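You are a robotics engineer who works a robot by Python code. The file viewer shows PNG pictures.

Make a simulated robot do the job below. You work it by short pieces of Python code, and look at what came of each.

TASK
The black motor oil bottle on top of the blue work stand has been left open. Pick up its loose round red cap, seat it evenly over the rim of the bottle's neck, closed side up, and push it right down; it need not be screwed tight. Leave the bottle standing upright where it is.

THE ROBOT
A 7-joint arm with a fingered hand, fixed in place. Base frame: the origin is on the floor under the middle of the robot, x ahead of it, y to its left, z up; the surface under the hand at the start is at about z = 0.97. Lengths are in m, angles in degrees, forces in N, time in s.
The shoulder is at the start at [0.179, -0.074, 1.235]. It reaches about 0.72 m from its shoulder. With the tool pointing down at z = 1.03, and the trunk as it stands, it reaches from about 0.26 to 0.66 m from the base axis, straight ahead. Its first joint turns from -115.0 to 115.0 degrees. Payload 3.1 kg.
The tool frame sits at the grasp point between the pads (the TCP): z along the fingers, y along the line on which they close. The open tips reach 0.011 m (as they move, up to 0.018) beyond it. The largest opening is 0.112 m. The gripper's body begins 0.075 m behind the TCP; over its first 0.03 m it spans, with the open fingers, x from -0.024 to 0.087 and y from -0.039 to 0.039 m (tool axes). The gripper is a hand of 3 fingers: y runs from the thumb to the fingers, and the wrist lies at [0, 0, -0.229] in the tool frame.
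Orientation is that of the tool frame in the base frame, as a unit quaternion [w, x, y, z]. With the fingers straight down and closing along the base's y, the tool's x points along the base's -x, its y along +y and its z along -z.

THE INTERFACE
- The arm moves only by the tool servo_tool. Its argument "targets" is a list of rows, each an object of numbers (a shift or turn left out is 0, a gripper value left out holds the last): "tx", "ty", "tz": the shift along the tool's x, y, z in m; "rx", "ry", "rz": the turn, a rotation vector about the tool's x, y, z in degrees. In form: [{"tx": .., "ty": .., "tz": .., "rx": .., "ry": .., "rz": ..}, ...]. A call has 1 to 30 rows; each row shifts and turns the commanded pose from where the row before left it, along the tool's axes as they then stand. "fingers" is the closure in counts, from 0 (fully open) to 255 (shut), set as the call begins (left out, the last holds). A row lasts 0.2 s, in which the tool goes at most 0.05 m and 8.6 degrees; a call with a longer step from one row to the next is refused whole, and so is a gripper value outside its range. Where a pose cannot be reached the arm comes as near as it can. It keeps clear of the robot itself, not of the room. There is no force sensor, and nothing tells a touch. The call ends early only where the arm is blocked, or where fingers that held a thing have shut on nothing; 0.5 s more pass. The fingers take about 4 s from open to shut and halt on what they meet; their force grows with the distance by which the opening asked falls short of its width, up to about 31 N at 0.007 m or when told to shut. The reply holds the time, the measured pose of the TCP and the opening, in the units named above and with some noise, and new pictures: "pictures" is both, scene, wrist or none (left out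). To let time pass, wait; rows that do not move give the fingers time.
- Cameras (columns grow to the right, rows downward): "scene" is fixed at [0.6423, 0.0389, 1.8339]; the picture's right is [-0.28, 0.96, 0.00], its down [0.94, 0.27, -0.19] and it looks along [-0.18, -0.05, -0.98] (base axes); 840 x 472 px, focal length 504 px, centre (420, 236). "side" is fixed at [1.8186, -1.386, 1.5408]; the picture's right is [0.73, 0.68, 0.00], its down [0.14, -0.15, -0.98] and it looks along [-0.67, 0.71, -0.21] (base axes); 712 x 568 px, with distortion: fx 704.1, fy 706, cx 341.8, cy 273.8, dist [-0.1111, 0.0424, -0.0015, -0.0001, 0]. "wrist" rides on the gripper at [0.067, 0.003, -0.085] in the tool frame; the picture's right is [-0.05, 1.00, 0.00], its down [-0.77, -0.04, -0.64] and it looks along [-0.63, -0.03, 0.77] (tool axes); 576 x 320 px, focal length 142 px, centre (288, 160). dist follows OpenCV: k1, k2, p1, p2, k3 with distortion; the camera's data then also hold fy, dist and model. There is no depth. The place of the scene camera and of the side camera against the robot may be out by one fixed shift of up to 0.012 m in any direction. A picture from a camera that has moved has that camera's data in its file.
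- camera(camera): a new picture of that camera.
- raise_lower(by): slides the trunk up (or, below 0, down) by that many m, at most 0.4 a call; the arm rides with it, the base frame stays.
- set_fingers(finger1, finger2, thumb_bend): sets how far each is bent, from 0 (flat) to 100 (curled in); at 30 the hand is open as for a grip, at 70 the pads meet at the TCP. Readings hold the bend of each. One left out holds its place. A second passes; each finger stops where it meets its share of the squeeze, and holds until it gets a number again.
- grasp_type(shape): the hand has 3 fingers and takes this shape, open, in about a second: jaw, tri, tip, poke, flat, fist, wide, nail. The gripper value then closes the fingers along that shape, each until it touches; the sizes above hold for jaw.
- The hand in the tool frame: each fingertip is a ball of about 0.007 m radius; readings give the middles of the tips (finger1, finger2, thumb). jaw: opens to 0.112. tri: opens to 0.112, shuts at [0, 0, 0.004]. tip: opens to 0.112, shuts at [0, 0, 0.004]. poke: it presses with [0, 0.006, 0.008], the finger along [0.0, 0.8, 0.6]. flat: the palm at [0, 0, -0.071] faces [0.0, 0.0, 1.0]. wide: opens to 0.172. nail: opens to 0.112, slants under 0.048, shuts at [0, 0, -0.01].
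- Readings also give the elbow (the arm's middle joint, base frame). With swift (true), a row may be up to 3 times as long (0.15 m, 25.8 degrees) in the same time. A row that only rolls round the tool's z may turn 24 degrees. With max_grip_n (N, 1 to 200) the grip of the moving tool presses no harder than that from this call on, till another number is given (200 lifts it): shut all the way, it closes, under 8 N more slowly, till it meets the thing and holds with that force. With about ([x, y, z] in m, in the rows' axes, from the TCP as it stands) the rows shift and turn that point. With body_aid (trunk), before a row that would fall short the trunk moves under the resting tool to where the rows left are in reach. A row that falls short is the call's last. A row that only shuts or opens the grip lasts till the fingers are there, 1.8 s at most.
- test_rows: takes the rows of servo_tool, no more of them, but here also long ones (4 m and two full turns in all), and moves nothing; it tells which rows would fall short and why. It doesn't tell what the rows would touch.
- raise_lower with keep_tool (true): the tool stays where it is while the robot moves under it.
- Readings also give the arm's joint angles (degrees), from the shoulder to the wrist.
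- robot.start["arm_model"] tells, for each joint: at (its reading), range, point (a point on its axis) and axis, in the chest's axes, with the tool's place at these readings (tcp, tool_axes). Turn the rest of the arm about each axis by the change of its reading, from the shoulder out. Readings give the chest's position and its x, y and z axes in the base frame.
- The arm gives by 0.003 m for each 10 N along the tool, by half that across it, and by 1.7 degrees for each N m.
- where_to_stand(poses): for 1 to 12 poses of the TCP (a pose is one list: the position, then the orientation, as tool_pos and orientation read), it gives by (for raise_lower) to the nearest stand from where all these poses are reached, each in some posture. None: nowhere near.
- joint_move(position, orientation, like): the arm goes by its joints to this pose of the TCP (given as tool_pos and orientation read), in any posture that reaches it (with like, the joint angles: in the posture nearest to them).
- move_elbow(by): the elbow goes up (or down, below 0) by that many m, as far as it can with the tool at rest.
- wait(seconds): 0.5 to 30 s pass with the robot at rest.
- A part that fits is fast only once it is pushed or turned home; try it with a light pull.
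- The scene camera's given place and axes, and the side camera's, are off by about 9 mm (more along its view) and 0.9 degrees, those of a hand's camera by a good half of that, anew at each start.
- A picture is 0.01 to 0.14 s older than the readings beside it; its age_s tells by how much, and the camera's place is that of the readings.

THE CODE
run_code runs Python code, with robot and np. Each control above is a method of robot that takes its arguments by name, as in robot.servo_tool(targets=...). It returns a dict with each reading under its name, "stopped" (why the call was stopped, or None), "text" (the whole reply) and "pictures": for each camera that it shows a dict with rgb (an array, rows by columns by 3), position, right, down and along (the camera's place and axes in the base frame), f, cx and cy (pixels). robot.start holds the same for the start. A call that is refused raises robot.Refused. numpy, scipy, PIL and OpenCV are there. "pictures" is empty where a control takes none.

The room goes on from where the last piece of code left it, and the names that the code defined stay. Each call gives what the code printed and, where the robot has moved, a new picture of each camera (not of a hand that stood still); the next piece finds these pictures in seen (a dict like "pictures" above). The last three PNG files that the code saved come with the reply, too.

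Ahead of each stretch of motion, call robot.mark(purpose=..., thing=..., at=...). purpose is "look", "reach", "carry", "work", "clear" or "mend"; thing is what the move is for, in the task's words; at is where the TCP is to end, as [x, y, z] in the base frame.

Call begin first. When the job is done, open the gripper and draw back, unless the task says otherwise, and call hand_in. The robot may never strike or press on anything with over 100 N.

Request:
begin()

```text
The code runs in /workdir/runs/start0.
t: 0.0
tool_pos: [0.4984, -0.0861, 1.2392]
orientation: [0.0, 0.001, 1.0, -0.001]
opening: 0.1121
shape: jaw
bend: [30.0, 30.0, 30.0]
fingertips: [[0.0099, 0.062, 0.0064], [-0.0099, 0.0622, 0.0048], [0.0, -0.0626, 0.0039]]
joint angles: [31.8, -29.6, 13.9, 86.2, 0.0, 79.9, -92.1]
elbow: [0.2669, -0.0769, 1.4766]
trunk travel left (down, up): [-0.832, 0.158]
chest position: [0.0003, 0.0004, 1.2548]
chest axes: [[1.0, 0.0004, -0.0014], [-0.0004, 1.0, -0.0003], [0.0014, 0.0003, 1.0]]
at 0 s; pictures: scene, wrist, side
```

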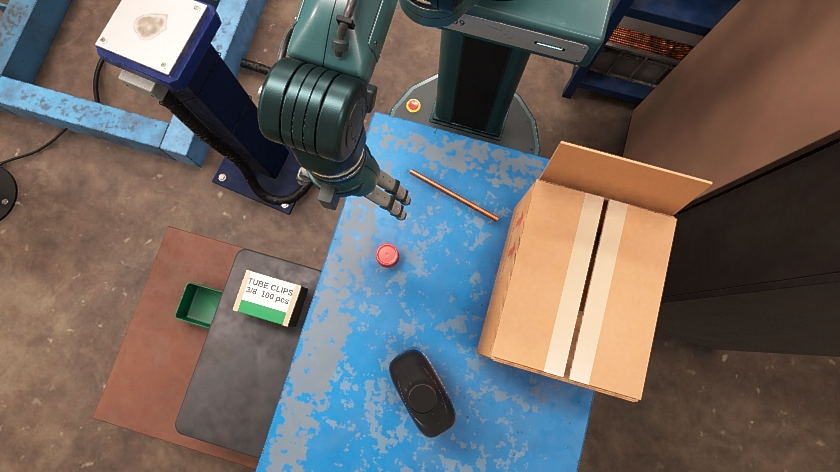

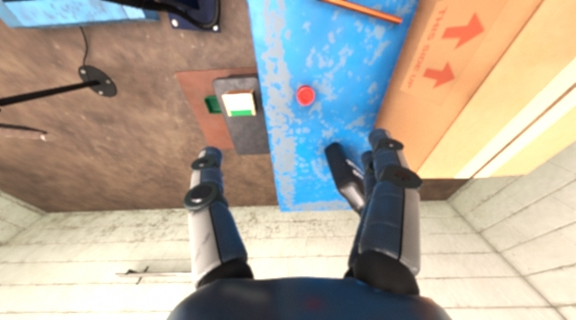

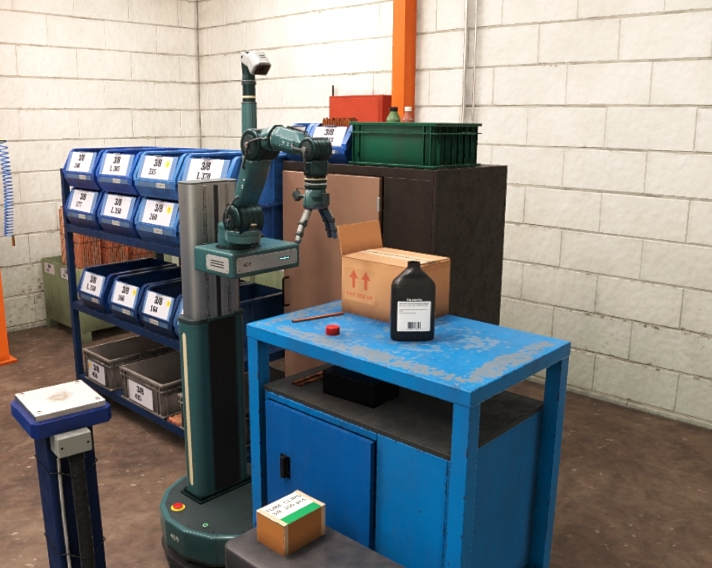

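```python
from PIL import Image
import cv2, json
S=robot.start
print(S.keys())
for k,v in S['pictures'].items():
    print(k,{a:(b if a!='rgb' else b.shape) for a,b in v.items()})
print(S['arm_model'])
def crop(p,box,scale,name):
    im=Image.fromarray(p['rgb'] if isinstance(p,dict) else p).crop(box)
    im=im.resize((im.width*scale,im.height*scale),Image.BICUBIC); im.save(name); return im
P=S['pictures']
crop(P['scene'],(360,230,480,450),5,'a.png')
crop(P['side'],(310,245,450,355),7,'b.png')
crop(P['wrist'],(270,70,400,230),6,'c.png')
```

```text
dict_keys(['stopped', 'text', 't', 'tool_pos', 'orientation', 'opening', 'shape', 'bend', 'fingertips', 'joint angles', 'elbow', 'trunk travel left (down, up)', 'chest position', 'chest axes', 'pictures', 'arm_model'])
scene {'position': array([0.6423, 0.0389, 1.8339]), 'right': array([-0.2767,  0.9609,  0.    ]), 'down': array([ 0.9435,  0.2717, -0.1899]), 'along': array([-0.1824, -0.0525, -0.9818]), 'f': 503.5, 'cx': 420.0, 'cy': 236.0, 'age_s': 0.09, 'rgb': (472, 840, 3)}
wrist {'position': array([ 0.4322, -0.0832,  1.3234]), 'right': array([4.670e-02, 9.989e-01, 7.000e-04]), 'down': array([ 0.7723, -0.0366,  0.6342]), 'along': array([ 0.6335, -0.0292, -0.7731]), 'f': 141.6, 'cx': 288.0, 'cy': 160.0, 'age_s': 0.027, 'rgb': (320, 576, 3)}
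side {'position': array([ 1.8186, -1.386 ,  1.5408]), 'right': array([0.7305, 0.6829, 0.    ]), 'down': array([ 0.1426, -0.1526, -0.9779]), 'along': array([-0.6679,  0.7144, -0.2088]), 'f': 704.1, 'cx': 341.8, 'cy': 273.8, 'fy': 706.0, 'dist': array([-1.111e-01,  4.240e-02, -1.500e-03, -1.000e-04,  0.000e+00]), 'model': 'radial', 'age_s': 0.094, 'rgb': (568, 712, 3)}
{'at': [31.78, -29.59, 13.87, 86.22, -0.05, 79.86, -92.14], 'range': [[-112.0, 112.0], [-135.0, 135.0], [-18.0, 155.0], [2.0, 147.0], [-164.0, 164.0], [-115.0, 115.0], [-172.0, 172.0]], 'point': [[0.0583, -0.0003, -0.0998], [0.1772, -0.0741, -0.0197], [0.1772, -0.0741, 0.0003], [0.2657, -0.0776, 0.2211], [0.343, -0.0805, 0.2414], [0.4951, -0.0864, 0.2146], [0.4952, -0.0864, 0.1446]], 'axis': [[0.0014, 0.0003, -1.0], [0.0014, 0.0003, -1.0], [0.0383, 0.9993, 0.0003], [0.0383, 0.9993, 0.0003], [0.9841, -0.0377, -0.1737], [0.0382, 0.9993, -0.0005], [0.0023, -0.0006, -1.0]], 'slides': [False, False, False, False, False, False, False], 'tcp': [0.4956, -0.0865, -0.0142], 'tool_axes': [[-1.0, 0.0009, -0.0023], [0.0009, 1.0, -0.0006], [0.0023, -0.0006, -1.0]]}
at 0 s; pictures: a.png, b.png, c.png
```

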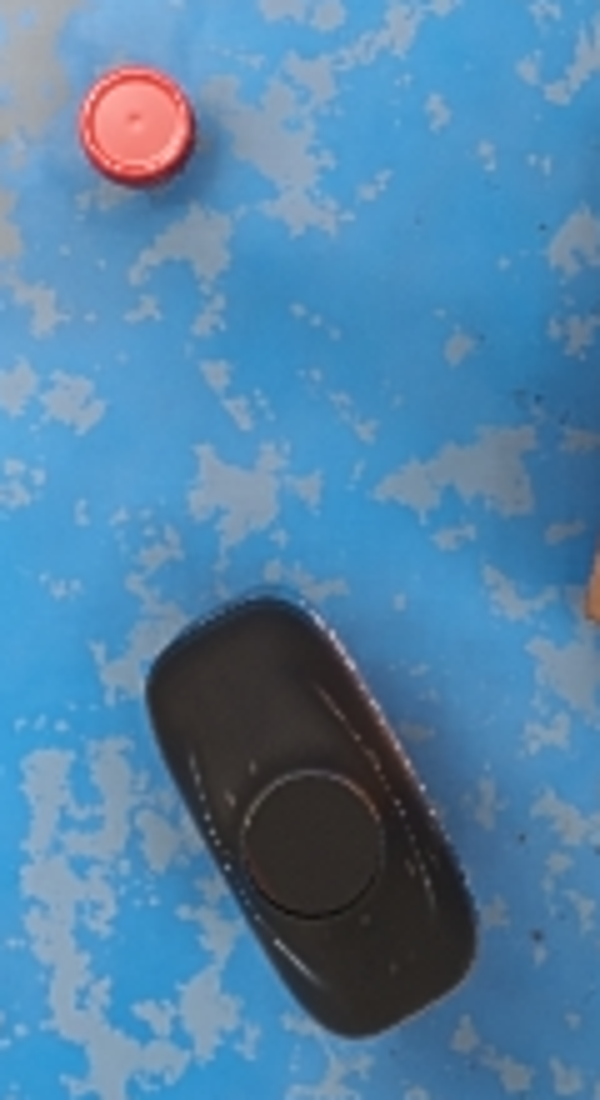

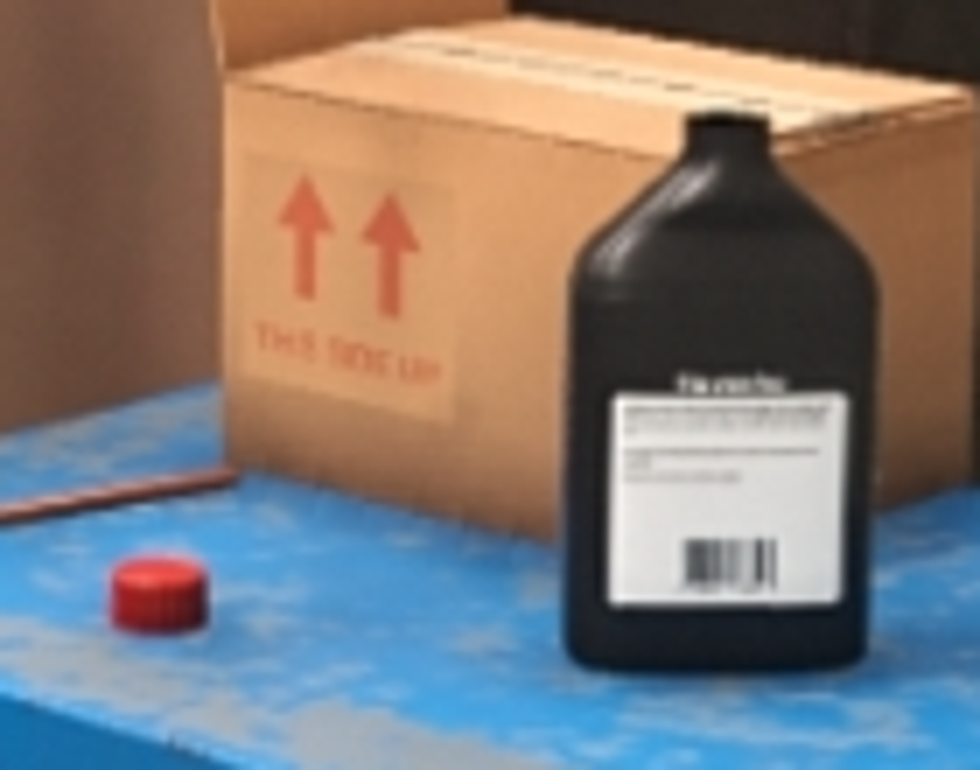

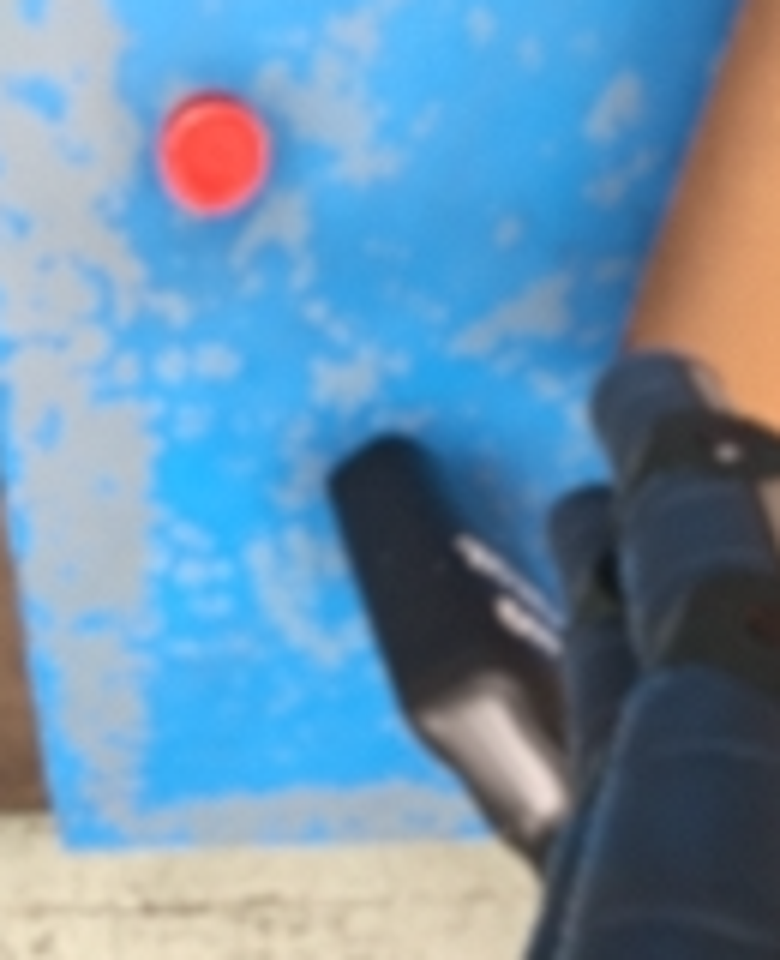

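```python
def grab(cam,n=8):
    ims=[];p=None
    for i in range(n):
        r=robot.camera(camera=cam); p=r['pictures'][cam]; ims.append(p['rgb'].astype(np.float32))
    p=dict(p); p['avg']=np.mean(ims,0); p['rgb']=np.clip(p['avg']+.5,0,255).astype(np.uint8); p['sd']=np.std(ims,0).mean()
    return p
def ray(p,u,v):
    if 'dist' in p:
        K=np.array([[p['f'],0,p['cx']],[0,p['fy'],p['cy']],[0,0,1]])
        x,y=cv2.undistortPoints(np.array([[[u,v]]],float),K,np.array(p['dist']))[0,0]
    else:
        x=(u-p['cx'])/p['f'];y=(v-p['cy'])/p['f']
    d=np.array(p['right'])*x+np.array(p['down'])*y+np.array(p['along'])
    return np.array(p['position']),d/np.linalg.norm(d)
def proj(p,X):
    X=np.atleast_2d(X)-p['position']
    c=np.stack([X@p['right'],X@p['down'],X@p['along']],1)
    if 'dist' in p:
        K=np.array([[p['f'],0,p['cx']],[0,p['fy'],p['cy']],[0,0,1]])
        return cv2.projectPoints(c,np.zeros(3),np.zeros(3),K,np.array(p['dist']))[0][:,0]
    return np.stack([p['cx']+p['f']*c[:,0]/c[:,2],p['cy']+p['f']*c[:,1]/c[:,2]],1)
def tri(rs):
    A=np.zeros((3,3));b=np.zeros(3)
    for o,d in rs:
        M=np.eye(3)-np.outer(d,d);A+=M;b+=M@o
    X=np.linalg.solve(A,b)
    return X,[np.linalg.norm(np.cross(X-o,d)) for o,d in rs]
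def atz(r,z):
    o,d=r;return o+d*(z-o[2])/d[2]
G0={c:grab(c,10) for c in ['scene','side','wrist']}
print([G0[c]['sd'] for c in G0])
sc,sd,wr=G0['scene'],G0['side'],G0['wrist']
print('cap',tri([ray(sc,387,254),ray(sd,332.8,327),ray(wr,305.5,96)]))
print('cap',tri([ray(sc,387,254),ray(sd,332.8,327)]))
print('cap',tri([ray(wr,305.5,96),ray(sd,332.8,327)]))
print('neck',tri([ray(sc,422.5,399),ray(sd,414,262)]))
crop(sc,(380,340,470,445),9,'a.png')
crop(sd,(280,170,360,260),10,'b.png')
crop(sc,(290,140,430,240),7,'c.png')
```

```text
[np.float32(0.71083796), np.float32(0.73046964), np.float32(4.6604295)]
cap (array([ 0.52846438, -0.04820163,  0.99334896]), [np.float64(0.00401123466311816), np.float64(0.004405420702024986), np.float64(0.005674083676546608)])
cap (array([ 0.53305856, -0.04953796,  0.99661619]), [np.float64(0.0017155580188331077), np.float64(0.0017155580188332297)])
cap (array([ 0.52578153, -0.04544935,  0.99279315]), [np.float64(0.0042561353379068), np.float64(0.004256135337906873)])
neck (array([0.71919243, 0.06490781, 1.18559236]), [np.float64(0.001623153290971045), np.float64(0.0016231532909710147)])
at 0 s; pictures: a.png, b.png, c.png
```

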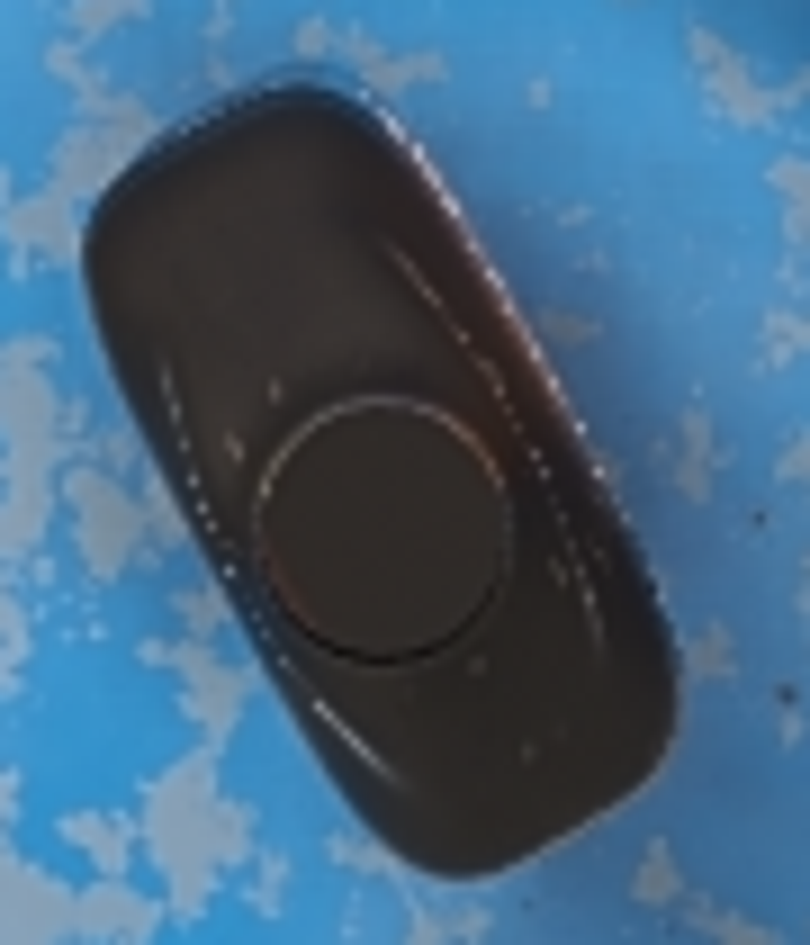

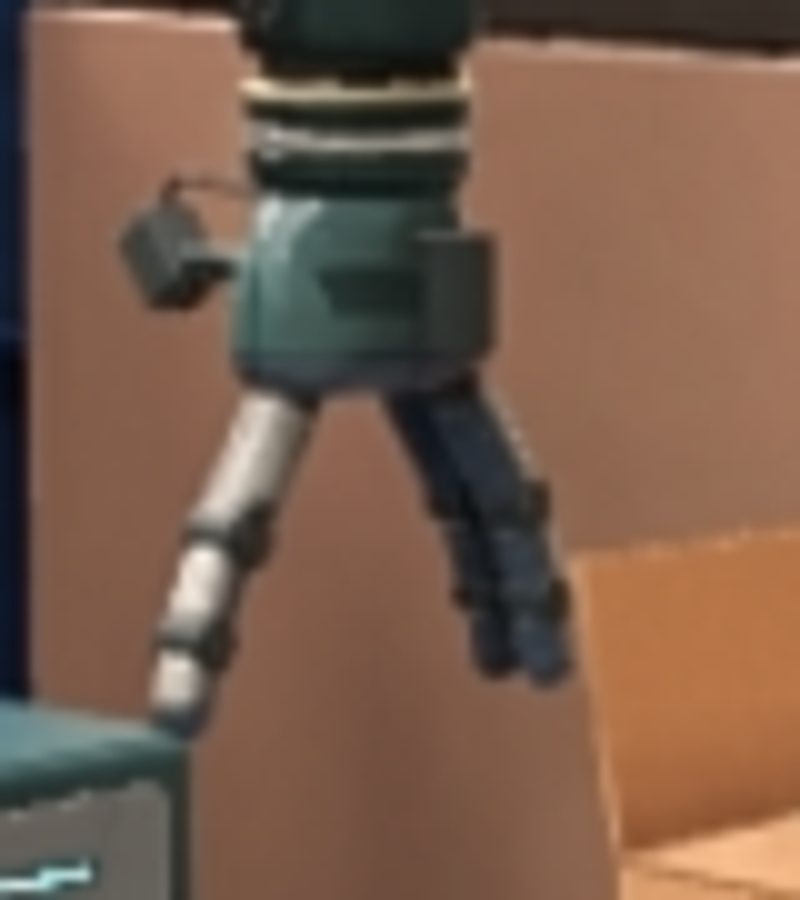

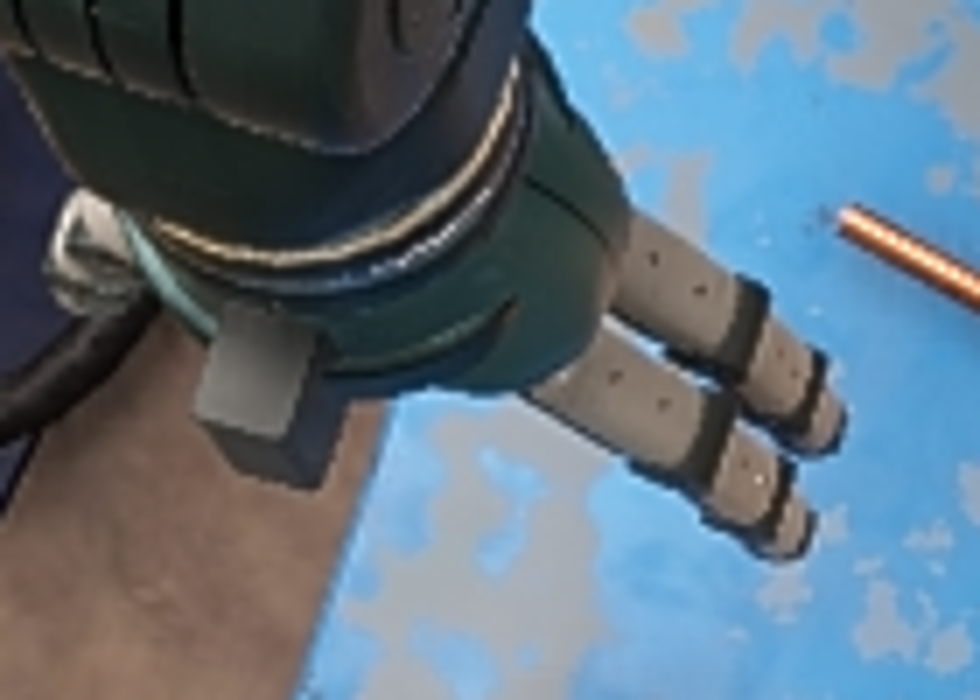

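```python
from scipy.spatial.transform import Rotation as Rot, Slerp
def q2R(q): return Rot.from_quat([q[1],q[2],q[3],q[0]]).as_matrix()
def R2q(R):
    x,y,z,w=Rot.from_matrix(R).as_quat(); return [float(w),float(x),float(y),float(z)]
def Rtool(lean,yaw):
    t=np.radians(lean)
    R=np.array([[-np.cos(t),0,np.sin(t)],[0,1,0],[-np.sin(t),0,-np.cos(t)]])
    return Rot.from_euler('z',yaw,degrees=True).as_matrix()@R
def rows_from(p0,R0,poses):
    rows=[]
    for p,R in poses:
        d=R0.T@(np.array(p)-p0); r=Rot.from_matrix(R0.T@R).as_rotvec(degrees=True)
        rows.append(dict(tx=float(d[0]),ty=float(d[1]),tz=float(d[2]),rx=float(r[0]),ry=float(r[1]),rz=float(r[2])))
        p0,R0=np.array(p),R
    return rows
p0=np.array(S['tool_pos']);R0=q2R(S['orientation'])
for lean in [0,15,18,20,22,25,28,32]:
    R=Rtool(lean,5)
    poses=[[0.53,-0.048,0.985]+R2q(Rtool(lean,0)),[0.722,0.065,1.225]+R2q(R),[0.722,0.065,1.165]+R2q(R)]
    try:
        print(lean,robot.where_to_stand(poses=poses)['text'])
    except Exception as e: print(lean,e)
    r=robot.test_rows(targets=rows_from(p0,R0,[([0.53,-0.048,0.985],Rtool(lean,0)),([0.56,-0.03,1.225],R),([0.722,0.065,1.225],R),([0.722,0.065,1.165],R)]))
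    print('   ',r['text'])
tips=p0+np.array(S['fingertips'])@R0.T
for c in G0: print(c,proj(G0[c],tips))
```

```text
0 by: None
    would fall short: row 3, 4 (row 3: the arm is stretched; short by 0.115 m and 0.0 degrees; no clear posture reaches the last pose from here; it does with the tool turned by [3.0, -30.0, 0.0] degrees about the base axes; with body_aid the robot looks for a place from which the rows are in reach)
fingertips at the last pose, as now bent (base frame): [[0.706, 0.126, 1.161], [0.726, 0.128, 1.161], [0.727, 0.003, 1.162]]
15 by: None
    would fall short: row 3, 4 (row 3: the arm is stretched; short by 0.046 m and 0.0 degrees; the last pose is in reach with the trunk moved by 0.1 m; with body_aid the robot looks for a place from which the rows are in reach)
fingertips at the last pose, as now bent (base frame): [[0.708, 0.126, 1.159], [0.727, 0.128, 1.164], [0.728, 0.003, 1.162]]
18 by: None
    would fall short: row 3, 4 (row 3: the arm is stretched; short by 0.031 m and 0.0 degrees; the last pose is in reach with the trunk moved by 0.05 m; with body_aid the robot looks for a place from which the rows are in reach)
fingertips at the last pose, as now bent (base frame): [[0.708, 0.126, 1.158], [0.727, 0.128, 1.165], [0.728, 0.003, 1.162]]
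20 by: None
    would fall short: row 3, 4 (row 3: the arm is stretched; short by 0.021 m and 0.0 degrees; another posture of the arm reaches the last pose; with body_aid the robot looks for a place from which the rows are in reach)
fingertips at the last pose, as now bent (base frame): [[0.708, 0.126, 1.158], [0.727, 0.128, 1.165], [0.728, 0.003, 1.162]]
22 by: None
    would fall short: row 3 (row 3: the arm is stretched; short by 0.011 m and 0.0 degrees; another posture of the arm reaches the last pose; with body_aid the robot looks for a place from which the rows are in reach)
fingertips at the last pose, as now bent (base frame): [[0.708, 0.126, 1.158], [0.727, 0.128, 1.165], [0.728, 0.003, 1.162]]
25 by: None
    every row is in reach
fingertips at the last pose, as now bent (base frame): [[0.709, 0.126, 1.157], [0.727, 0.128, 1.166], [0.729, 0.003, 1.162]]
28 by: None
    every row is in reach
fingertips at the last pose, as now bent (base frame): [[0.709, 0.126, 1.157], [0.727, 0.128, 1.166], [0.729, 0.003, 1.163]]
32 by: 0.1
    every row is in reach
fingertips at the last pose, as now bent (base frame): [[0.71, 0.127, 1.157], [0.727, 0.128, 1.167], [0.729, 0.003, 1.163]]
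scene [[405.4138064  197.17263961]
 [400.94432418 211.89307418]
 [306.64199511 176.8989814 ]]
side [[326.62716629 238.54392337]
 [331.88653793 238.75099618]
 [295.81480355 243.5314527 ]]
wrist [[371.76199359 138.07944577]
 [364.89853652 160.21598287]
 [208.94207643 157.00233218]]
at 0 s; pictures: scene, wrist, side
```

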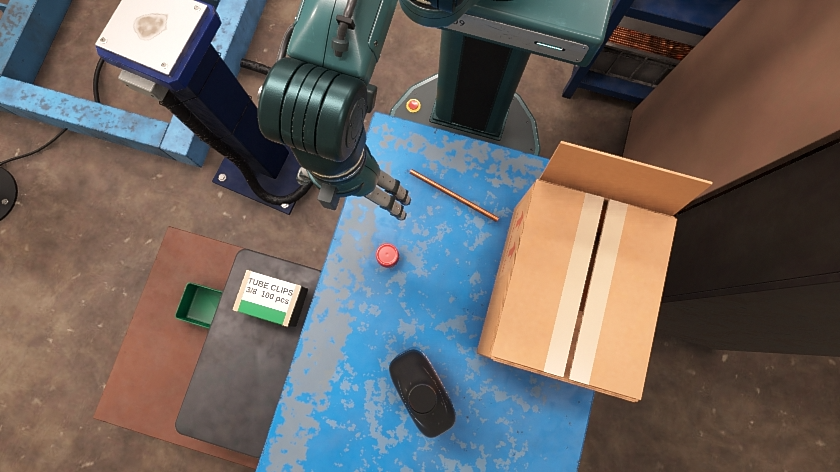

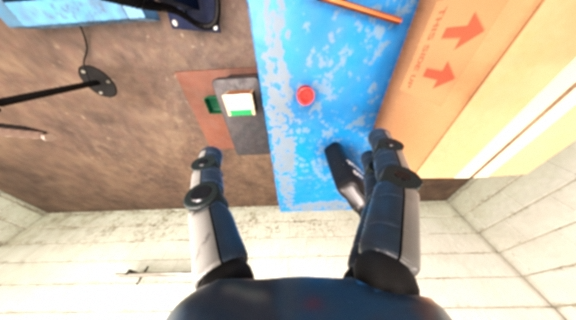

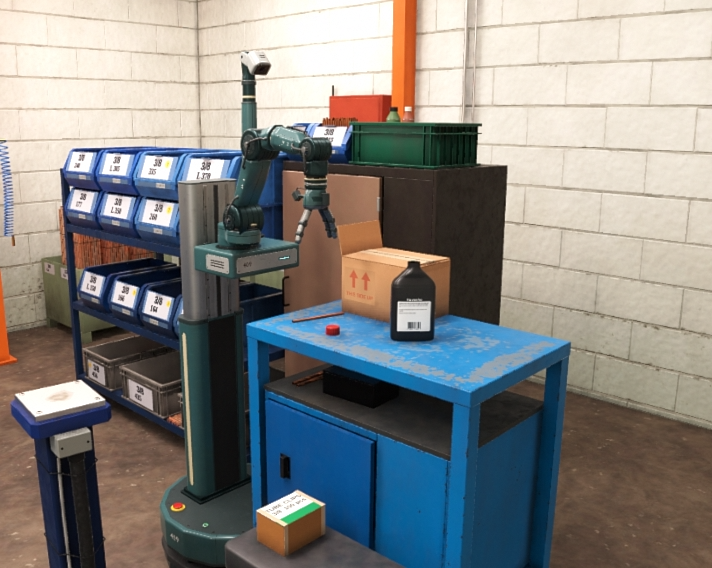

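```python
print('cap',tri([ray(sc,387,254-2.5),ray(sd,332.8-2.5,327+2.7)]))
print('cap',tri([ray(sc,387,254-2.5),ray(sd,332.8-2.5,327+2.7),ray(wr,305.5,96)]))
print('neck',tri([ray(sc,422.5,399-2.5),ray(sd,414-2.5,262+2.7)]))
def path(p0,R0,p1,R1,n,via=None):
    sl=Slerp([0,1],Rot.from_matrix([R0,R1]));out=[]
    p0=np.array(p0,float);p1=np.array(p1,float)
    for i in range(1,n+1):
        s=i/n; s=0.5*s+0.5*(3*s*s-2*s**3)
        if via is None: p=p0+(p1-p0)*s
        else:
            pts=[p0]+[np.array(v,float) for v in via]+[p1]
            while len(pts)>1: pts=[a+(b-a)*s for a,b in zip(pts[:-1],pts[1:])]
            p=pts[0]
        out.append((p,sl([min(s,1)]).as_matrix()[0]))
    return out
LEAN=21
Rg=Rtool(LEAN,0)
pre=np.array([0.520,-0.049,1.025])
rows=rows_from(p0,R0,path(p0,R0,pre,Rg,10))
print(robot.test_rows(targets=rows)['text'])
crop(sd,(318,318,348,342),24,'a.png')
crop(sd,(398,254,430,280),24,'b.png')
crop(sc,(370,238,404,272),22,'c.png')
```

```text
cap (array([ 0.52720286, -0.05222128,  0.98818023]), [np.float64(0.0009020514030515577), np.float64(0.000902051403051775)])
cap (array([ 0.52559415, -0.05024403,  0.98730514]), [np.float64(0.0027836046371959677), np.float64(0.0006707188093487146), np.float64(0.0025634848422576677)])
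neck (array([0.71540019, 0.06297936, 1.17837059]), [np.float64(0.0005976856393339386), np.float64(0.0005976856393338587)])
every row is in reach
fingertips at the last pose, as now bent (base frame): [[0.512, 0.013, 1.018], [0.531, 0.013, 1.025], [0.521, -0.112, 1.022]]
at 0 s; pictures: scene, wrist, side, a.png, b.png, c.png
```

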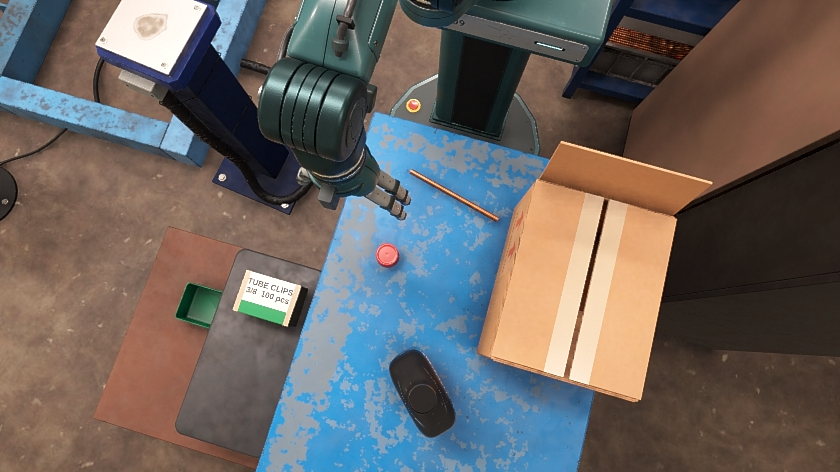

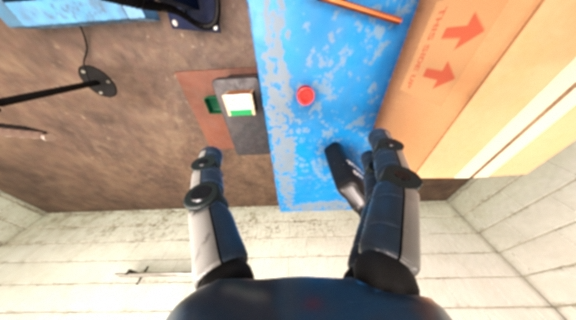

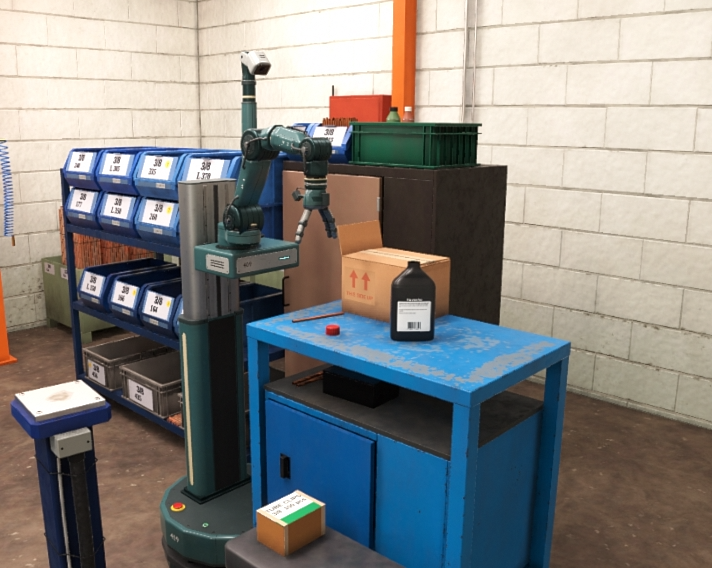

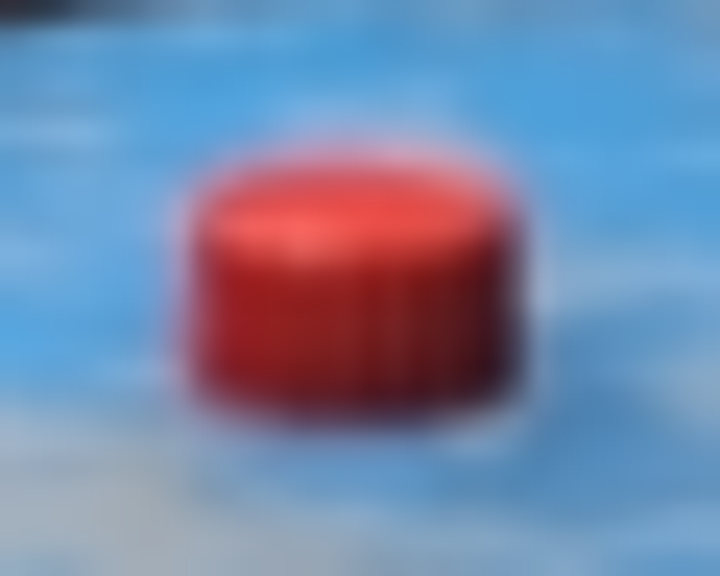

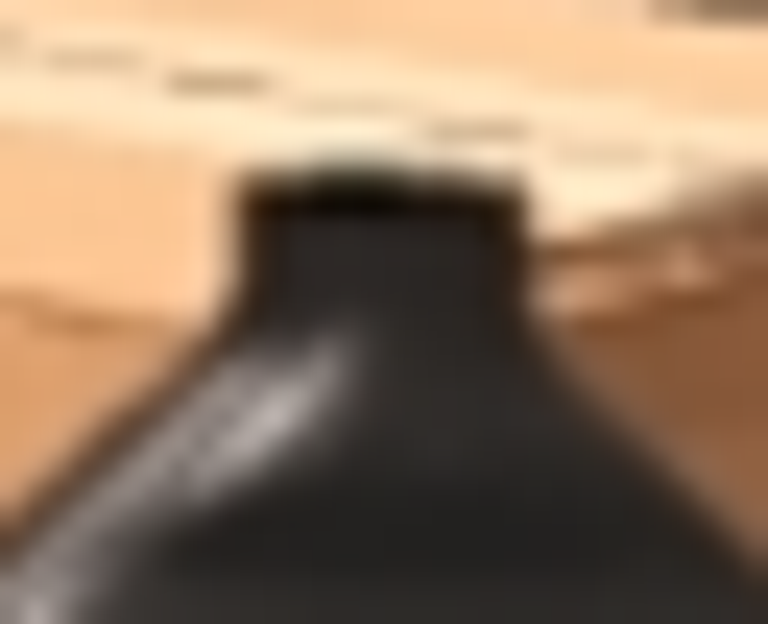

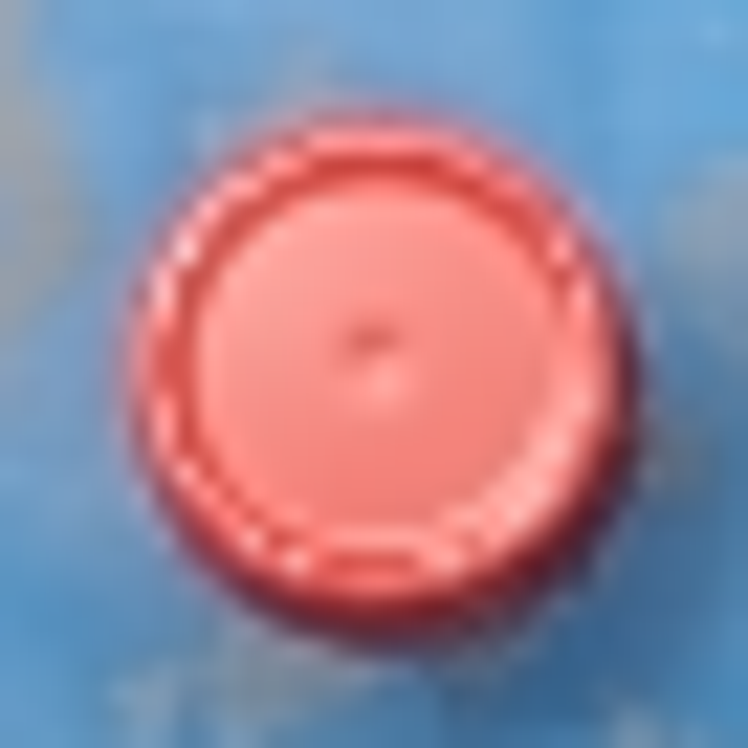

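```python
def grab(cam,n=8):
    ims=[];acc={k:[] for k in ['position','right','down','along']};tp=[];tq=[];ft=[]
    for i in range(n):
        r=robot.camera(camera=cam); p=r['pictures'][cam]; ims.append(p['rgb'].astype(np.float32))
        for k in acc: acc[k].append(p[k])
        if 'tool_pos' in r: tp.append(r['tool_pos']);tq.append(q2R(r['orientation']));ft.append(r['fingertips'])
    p=dict(p); p['avg']=np.mean(ims,0); p['rgb']=np.clip(p['avg']+.5,0,255).astype(np.uint8)
    for k in acc: p[k]=np.mean(acc[k],0)
    p['possd']=np.std(acc['position'],0)
    if tp: p['tp']=np.mean(tp,0);p['tR']=Rot.from_matrix(tq).mean().as_matrix();p['ft']=np.mean(ft,0)
    return p
G0={c:grab(c,16 if c=='wrist' else 6) for c in ['scene','side','wrist']}
print(G0['wrist'].keys(),G0['wrist']['possd'],G0['wrist']['position'])
cmd_p,cmd_R=p0.copy(),R0.copy()
def go(poses,**kw):
    global cmd_p,cmd_R
    r=robot.servo_tool(targets=rows_from(cmd_p,cmd_R,poses),**kw)
    cmd_p,cmd_R=np.array(poses[-1][0],float),poses[-1][1]
    print(r['text']); print('cmd',cmd_p.round(4),'err',(np.array(r['tool_pos'])-cmd_p).round(4),Rot.from_matrix(q2R(r['orientation'])@cmd_R.T).as_rotvec(degrees=True).round(2))
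    return r
pre=np.array([0.516,-0.050,1.018])
robot.mark(purpose='reach',thing='red cap',at=[0.525,-0.050,0.984])
r1=go(path(cmd_p,cmd_R,pre,Rg,10),fingers=105)
G1={c:grab(c,16 if c=='wrist' else 6) for c in ['scene','side','wrist']}
crop(G1['wrist'],(0,0,576,320),2,'a.png')
crop(G1['side'],(290,270,370,350),10,'b.png')
crop(G1['scene'],(330,190,450,290),8,'c.png')
```

```text
dict_keys(['position', 'right', 'down', 'along', 'f', 'cx', 'cy', 'age_s', 'rgb', 'avg', 'possd']) [0.00000000e+00 2.77555756e-17 2.22044605e-16] [ 0.4322 -0.0832  1.3234]
t: 3.3
tool_pos: [0.5162, -0.0491, 1.0183]
orientation: [0.18, -0.001, 0.984, -0.001]
opening: 0.0646
shape: jaw
bend: [47.0, 47.0, 47.0]
fingertips: [[0.0094, 0.0386, 0.0038], [-0.0102, 0.0392, 0.004], [0.0005, -0.0399, 0.003]]
joint angles: [9.0, -2.2, 29.5, 135.5, -21.9, -6.2, -74.7]
elbow: [0.3457, -0.0394, 1.4417]
joints allow a turn about the tool's z of: [360.0, -220.0]
trunk travel left (down, up): [-0.832, 0.158]
chest position: [0.0006, 0.0009, 1.2551]
chest axes: [[1.0, 0.0, -0.0017], [0.0, 1.0, -0.0007], [0.0017, 0.0007, 1.0]]
cmd [ 0.516 -0.05   1.018] err [0.0002 0.0009 0.0003] [-0.13  0.27  0.09]
at 3 s; pictures: scene, wrist, side, a.png, b.png, c.png
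```

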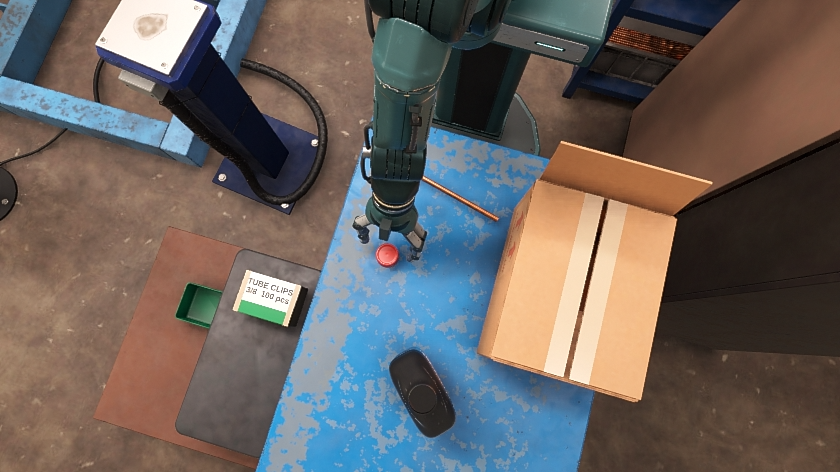

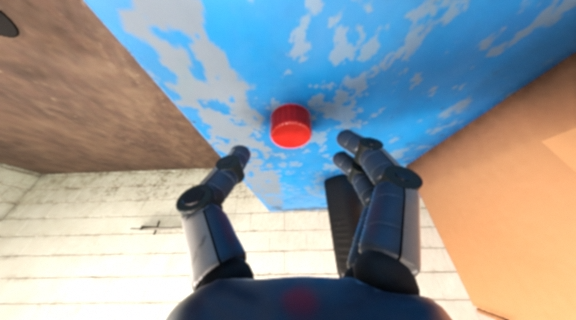

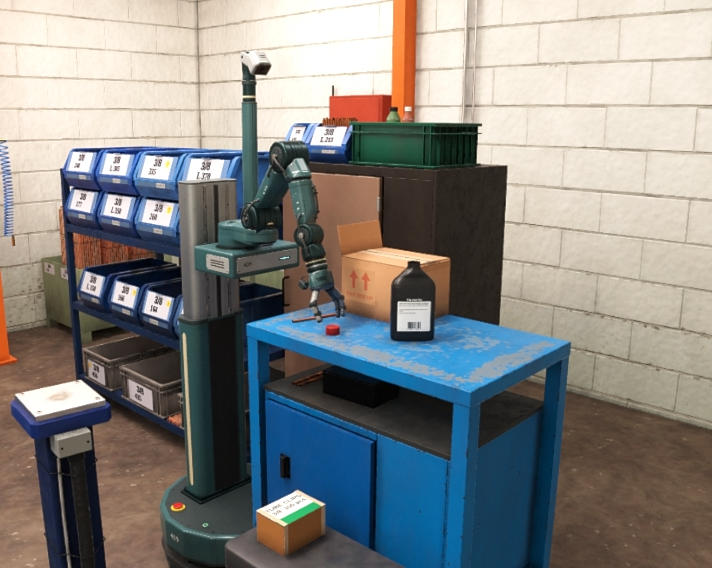

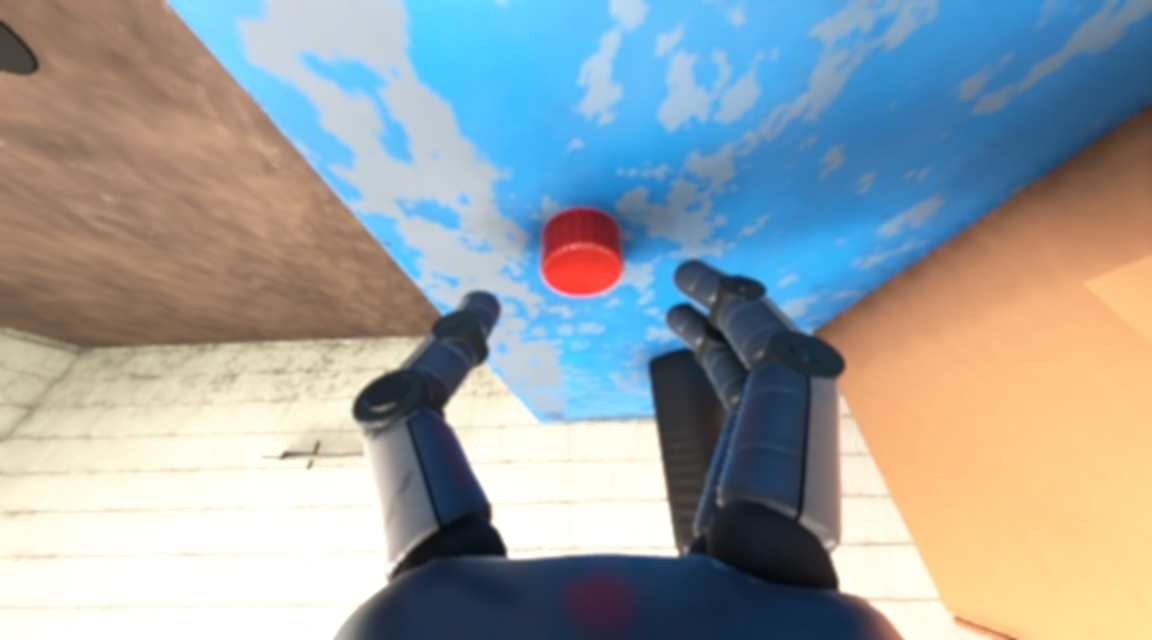

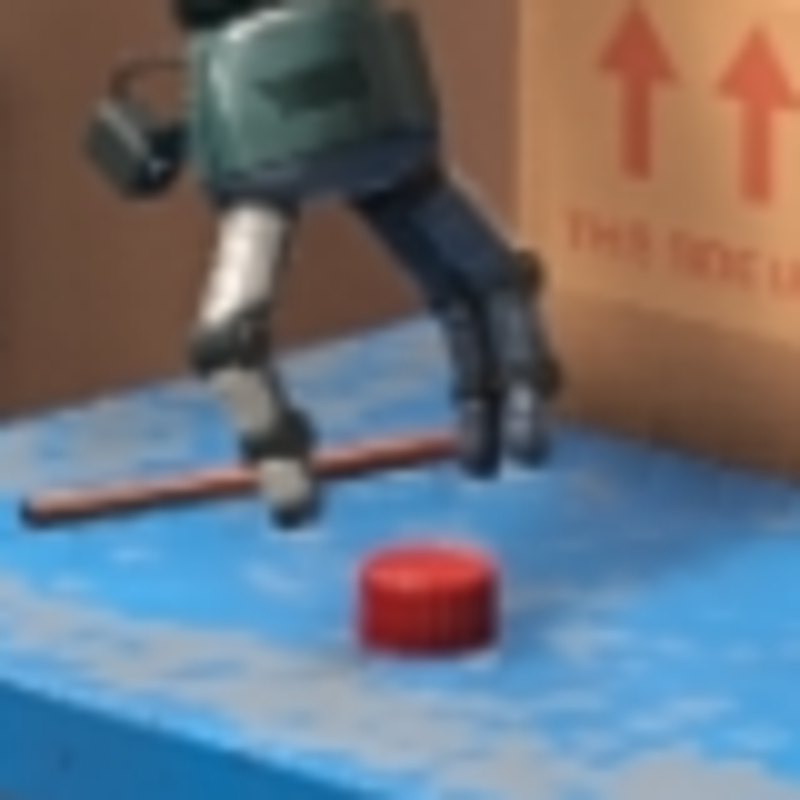

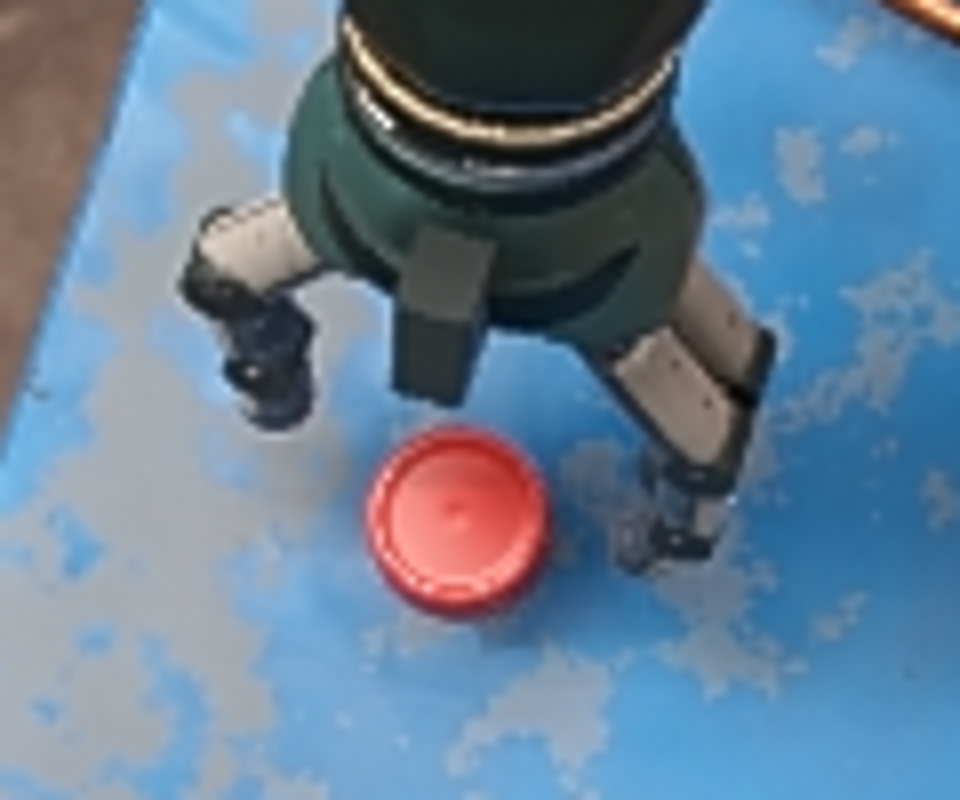

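```python
from scipy.optimize import least_squares
from scipy.ndimage import gaussian_filter, map_coordinates
from PIL import ImageDraw
def overlay(p,box,scale,name,curves=[],circles=[],gamma=1.0):
    a=(255*(np.clip(p['avg'] if 'avg' in p else p['rgb'],0,255)/255.)**gamma).astype(np.uint8)
    im=Image.fromarray(a).crop(box); im=im.resize((im.width*scale,im.height*scale),Image.BICUBIC)
    d=ImageDraw.Draw(im)
    for c,col in curves:
        for u,v in c:
            x,y=(u-box[0])*scale,(v-box[1])*scale; d.ellipse((x-1,y-1,x+1,y+1),fill=col)
    for (u,v),r,col in circles:
        x,y=(u-box[0])*scale,(v-box[1])*scale; r*=scale; d.ellipse((x-r,y-r,x+r,y+r),outline=col); d.ellipse((x-1,y-1,x+1,y+1),fill=col)
    if name: im.save(name)
    return im
def tipsW(r): return np.array(r['tool_pos'])+np.array(r['fingertips'])@q2R(r['orientation']).T
def sph(p,X,r=0.007,n=40):
    d=X-p['position'];L=np.linalg.norm(d);d/=L
    a=np.cross(d,[0.3,0.2,1]);a/=np.linalg.norm(a);b=np.cross(d,a)
    t=np.linspace(0,2*np.pi,n,endpoint=False)
    return proj(p,X+r*(np.outer(np.cos(t),a)+np.outer(np.sin(t),b)))
T1=tipsW(r1);T0=tipsW(S)
overlay(G1['wrist'],(215,95,385,190),7,'a.png',[(sph(G1['wrist'],X),'lime') for X in T1],gamma=.7)
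overlay(G1['side'],(308,298,353,340),20,'b.png',[(sph(G1['side'],X),'lime') for X in T1],gamma=.7)
overlay(G1['scene'],(348,220,432,272),13,'c.png',[(sph(G1['scene'],X),'lime') for X in T1],gamma=.7)
for G,r in [(G0,S),(G1,r1)]:
    w=G['wrist'];R=q2R(r['orientation'])
    print(R.T@(w['position']-r['tool_pos']),R.T@w['right'],R.T@w['along'])
    w=r['pictures'].get('wrist')
    if w: print(R.T@(w['position']-r['tool_pos']),R.T@w['right'],R.T@w['along'])
```

```text
[ 0.0662055   0.00259919 -0.0842055 ] [-0.04470211  0.998988   -0.00269789] [-0.63355559 -0.02638669  0.77315559]
[ 0.0662055   0.00259919 -0.0842055 ] [-0.04470211  0.998988   -0.00269789] [-0.63355559 -0.02638669  0.77315559]
[ 0.06671645  0.00191858 -0.08502884] [-4.55444647e-02  9.98997174e-01 -5.35867399e-04] [-0.63512783 -0.02853733  0.77189212]
at 3 s; pictures: a.png, b.png, c.png
```

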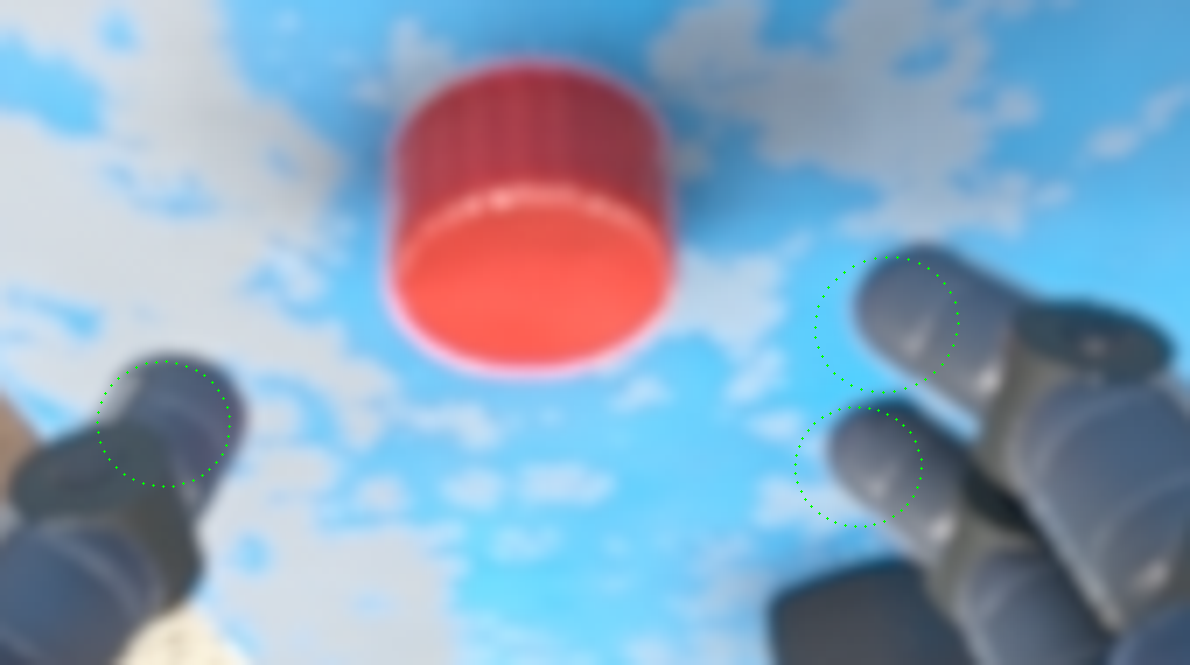

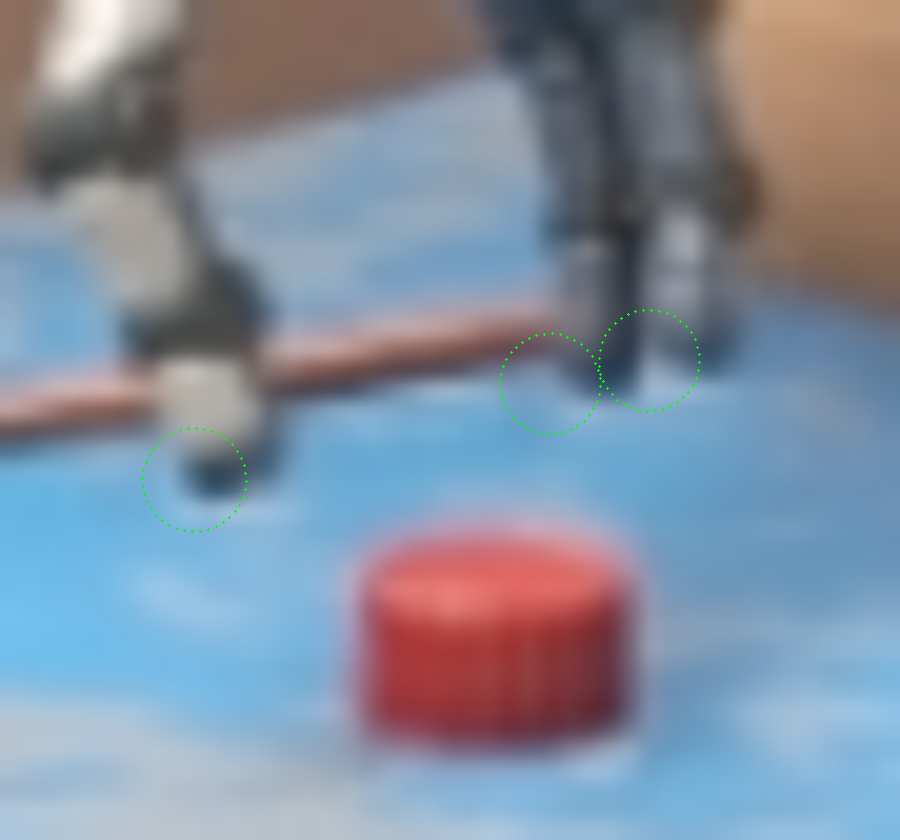

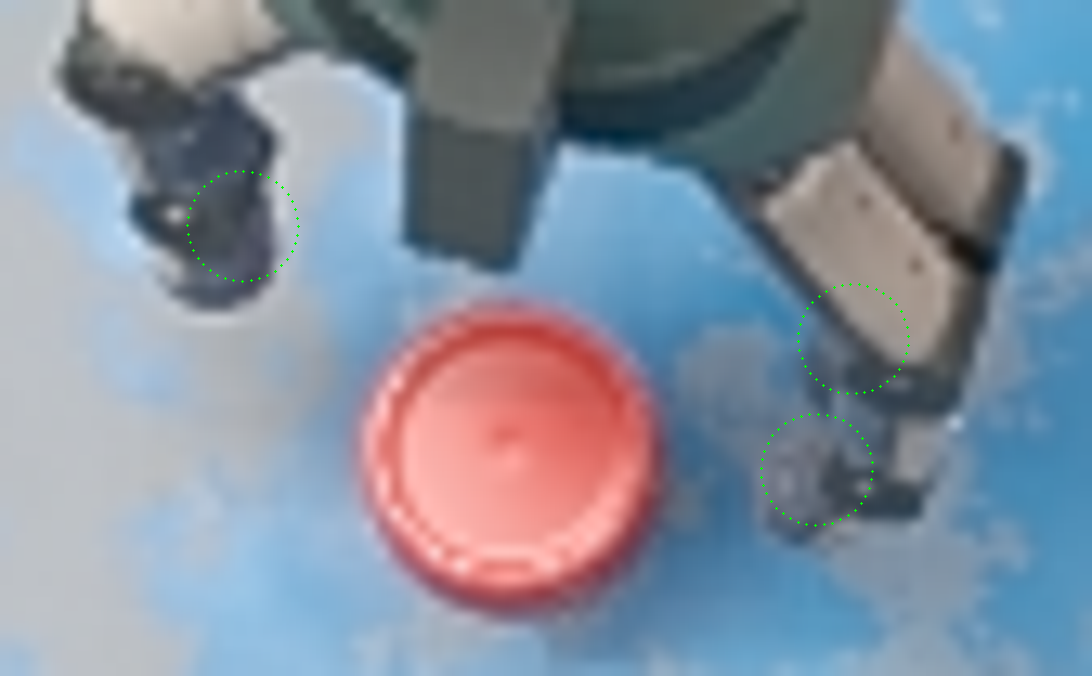

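```python
a=overlay(G0['wrist'],(185,135,235,185),12,None,[(sph(G0['wrist'],X),'lime') for X in T0],gamma=.7)
b=overlay(G0['wrist'],(350,122,405,177),12,None,[(sph(G0['wrist'],X),'lime') for X in T0],gamma=.7)
im=Image.new('RGB',(1260,660));im.paste(a,(0,0));im.paste(b,(600,0));im.save('a.png')
overlay(G0['side'],(288,220,342,252),20,'b.png',[(sph(G0['side'],X),'lime') for X in T0],gamma=.7)
overlay(G0['scene'],(385,183,420,225),20,'c.png',[(sph(G0['scene'],X),'lime') for X in T0],gamma=.7)
```

```text
at 3 s; pictures: a.png, b.png, c.png
```

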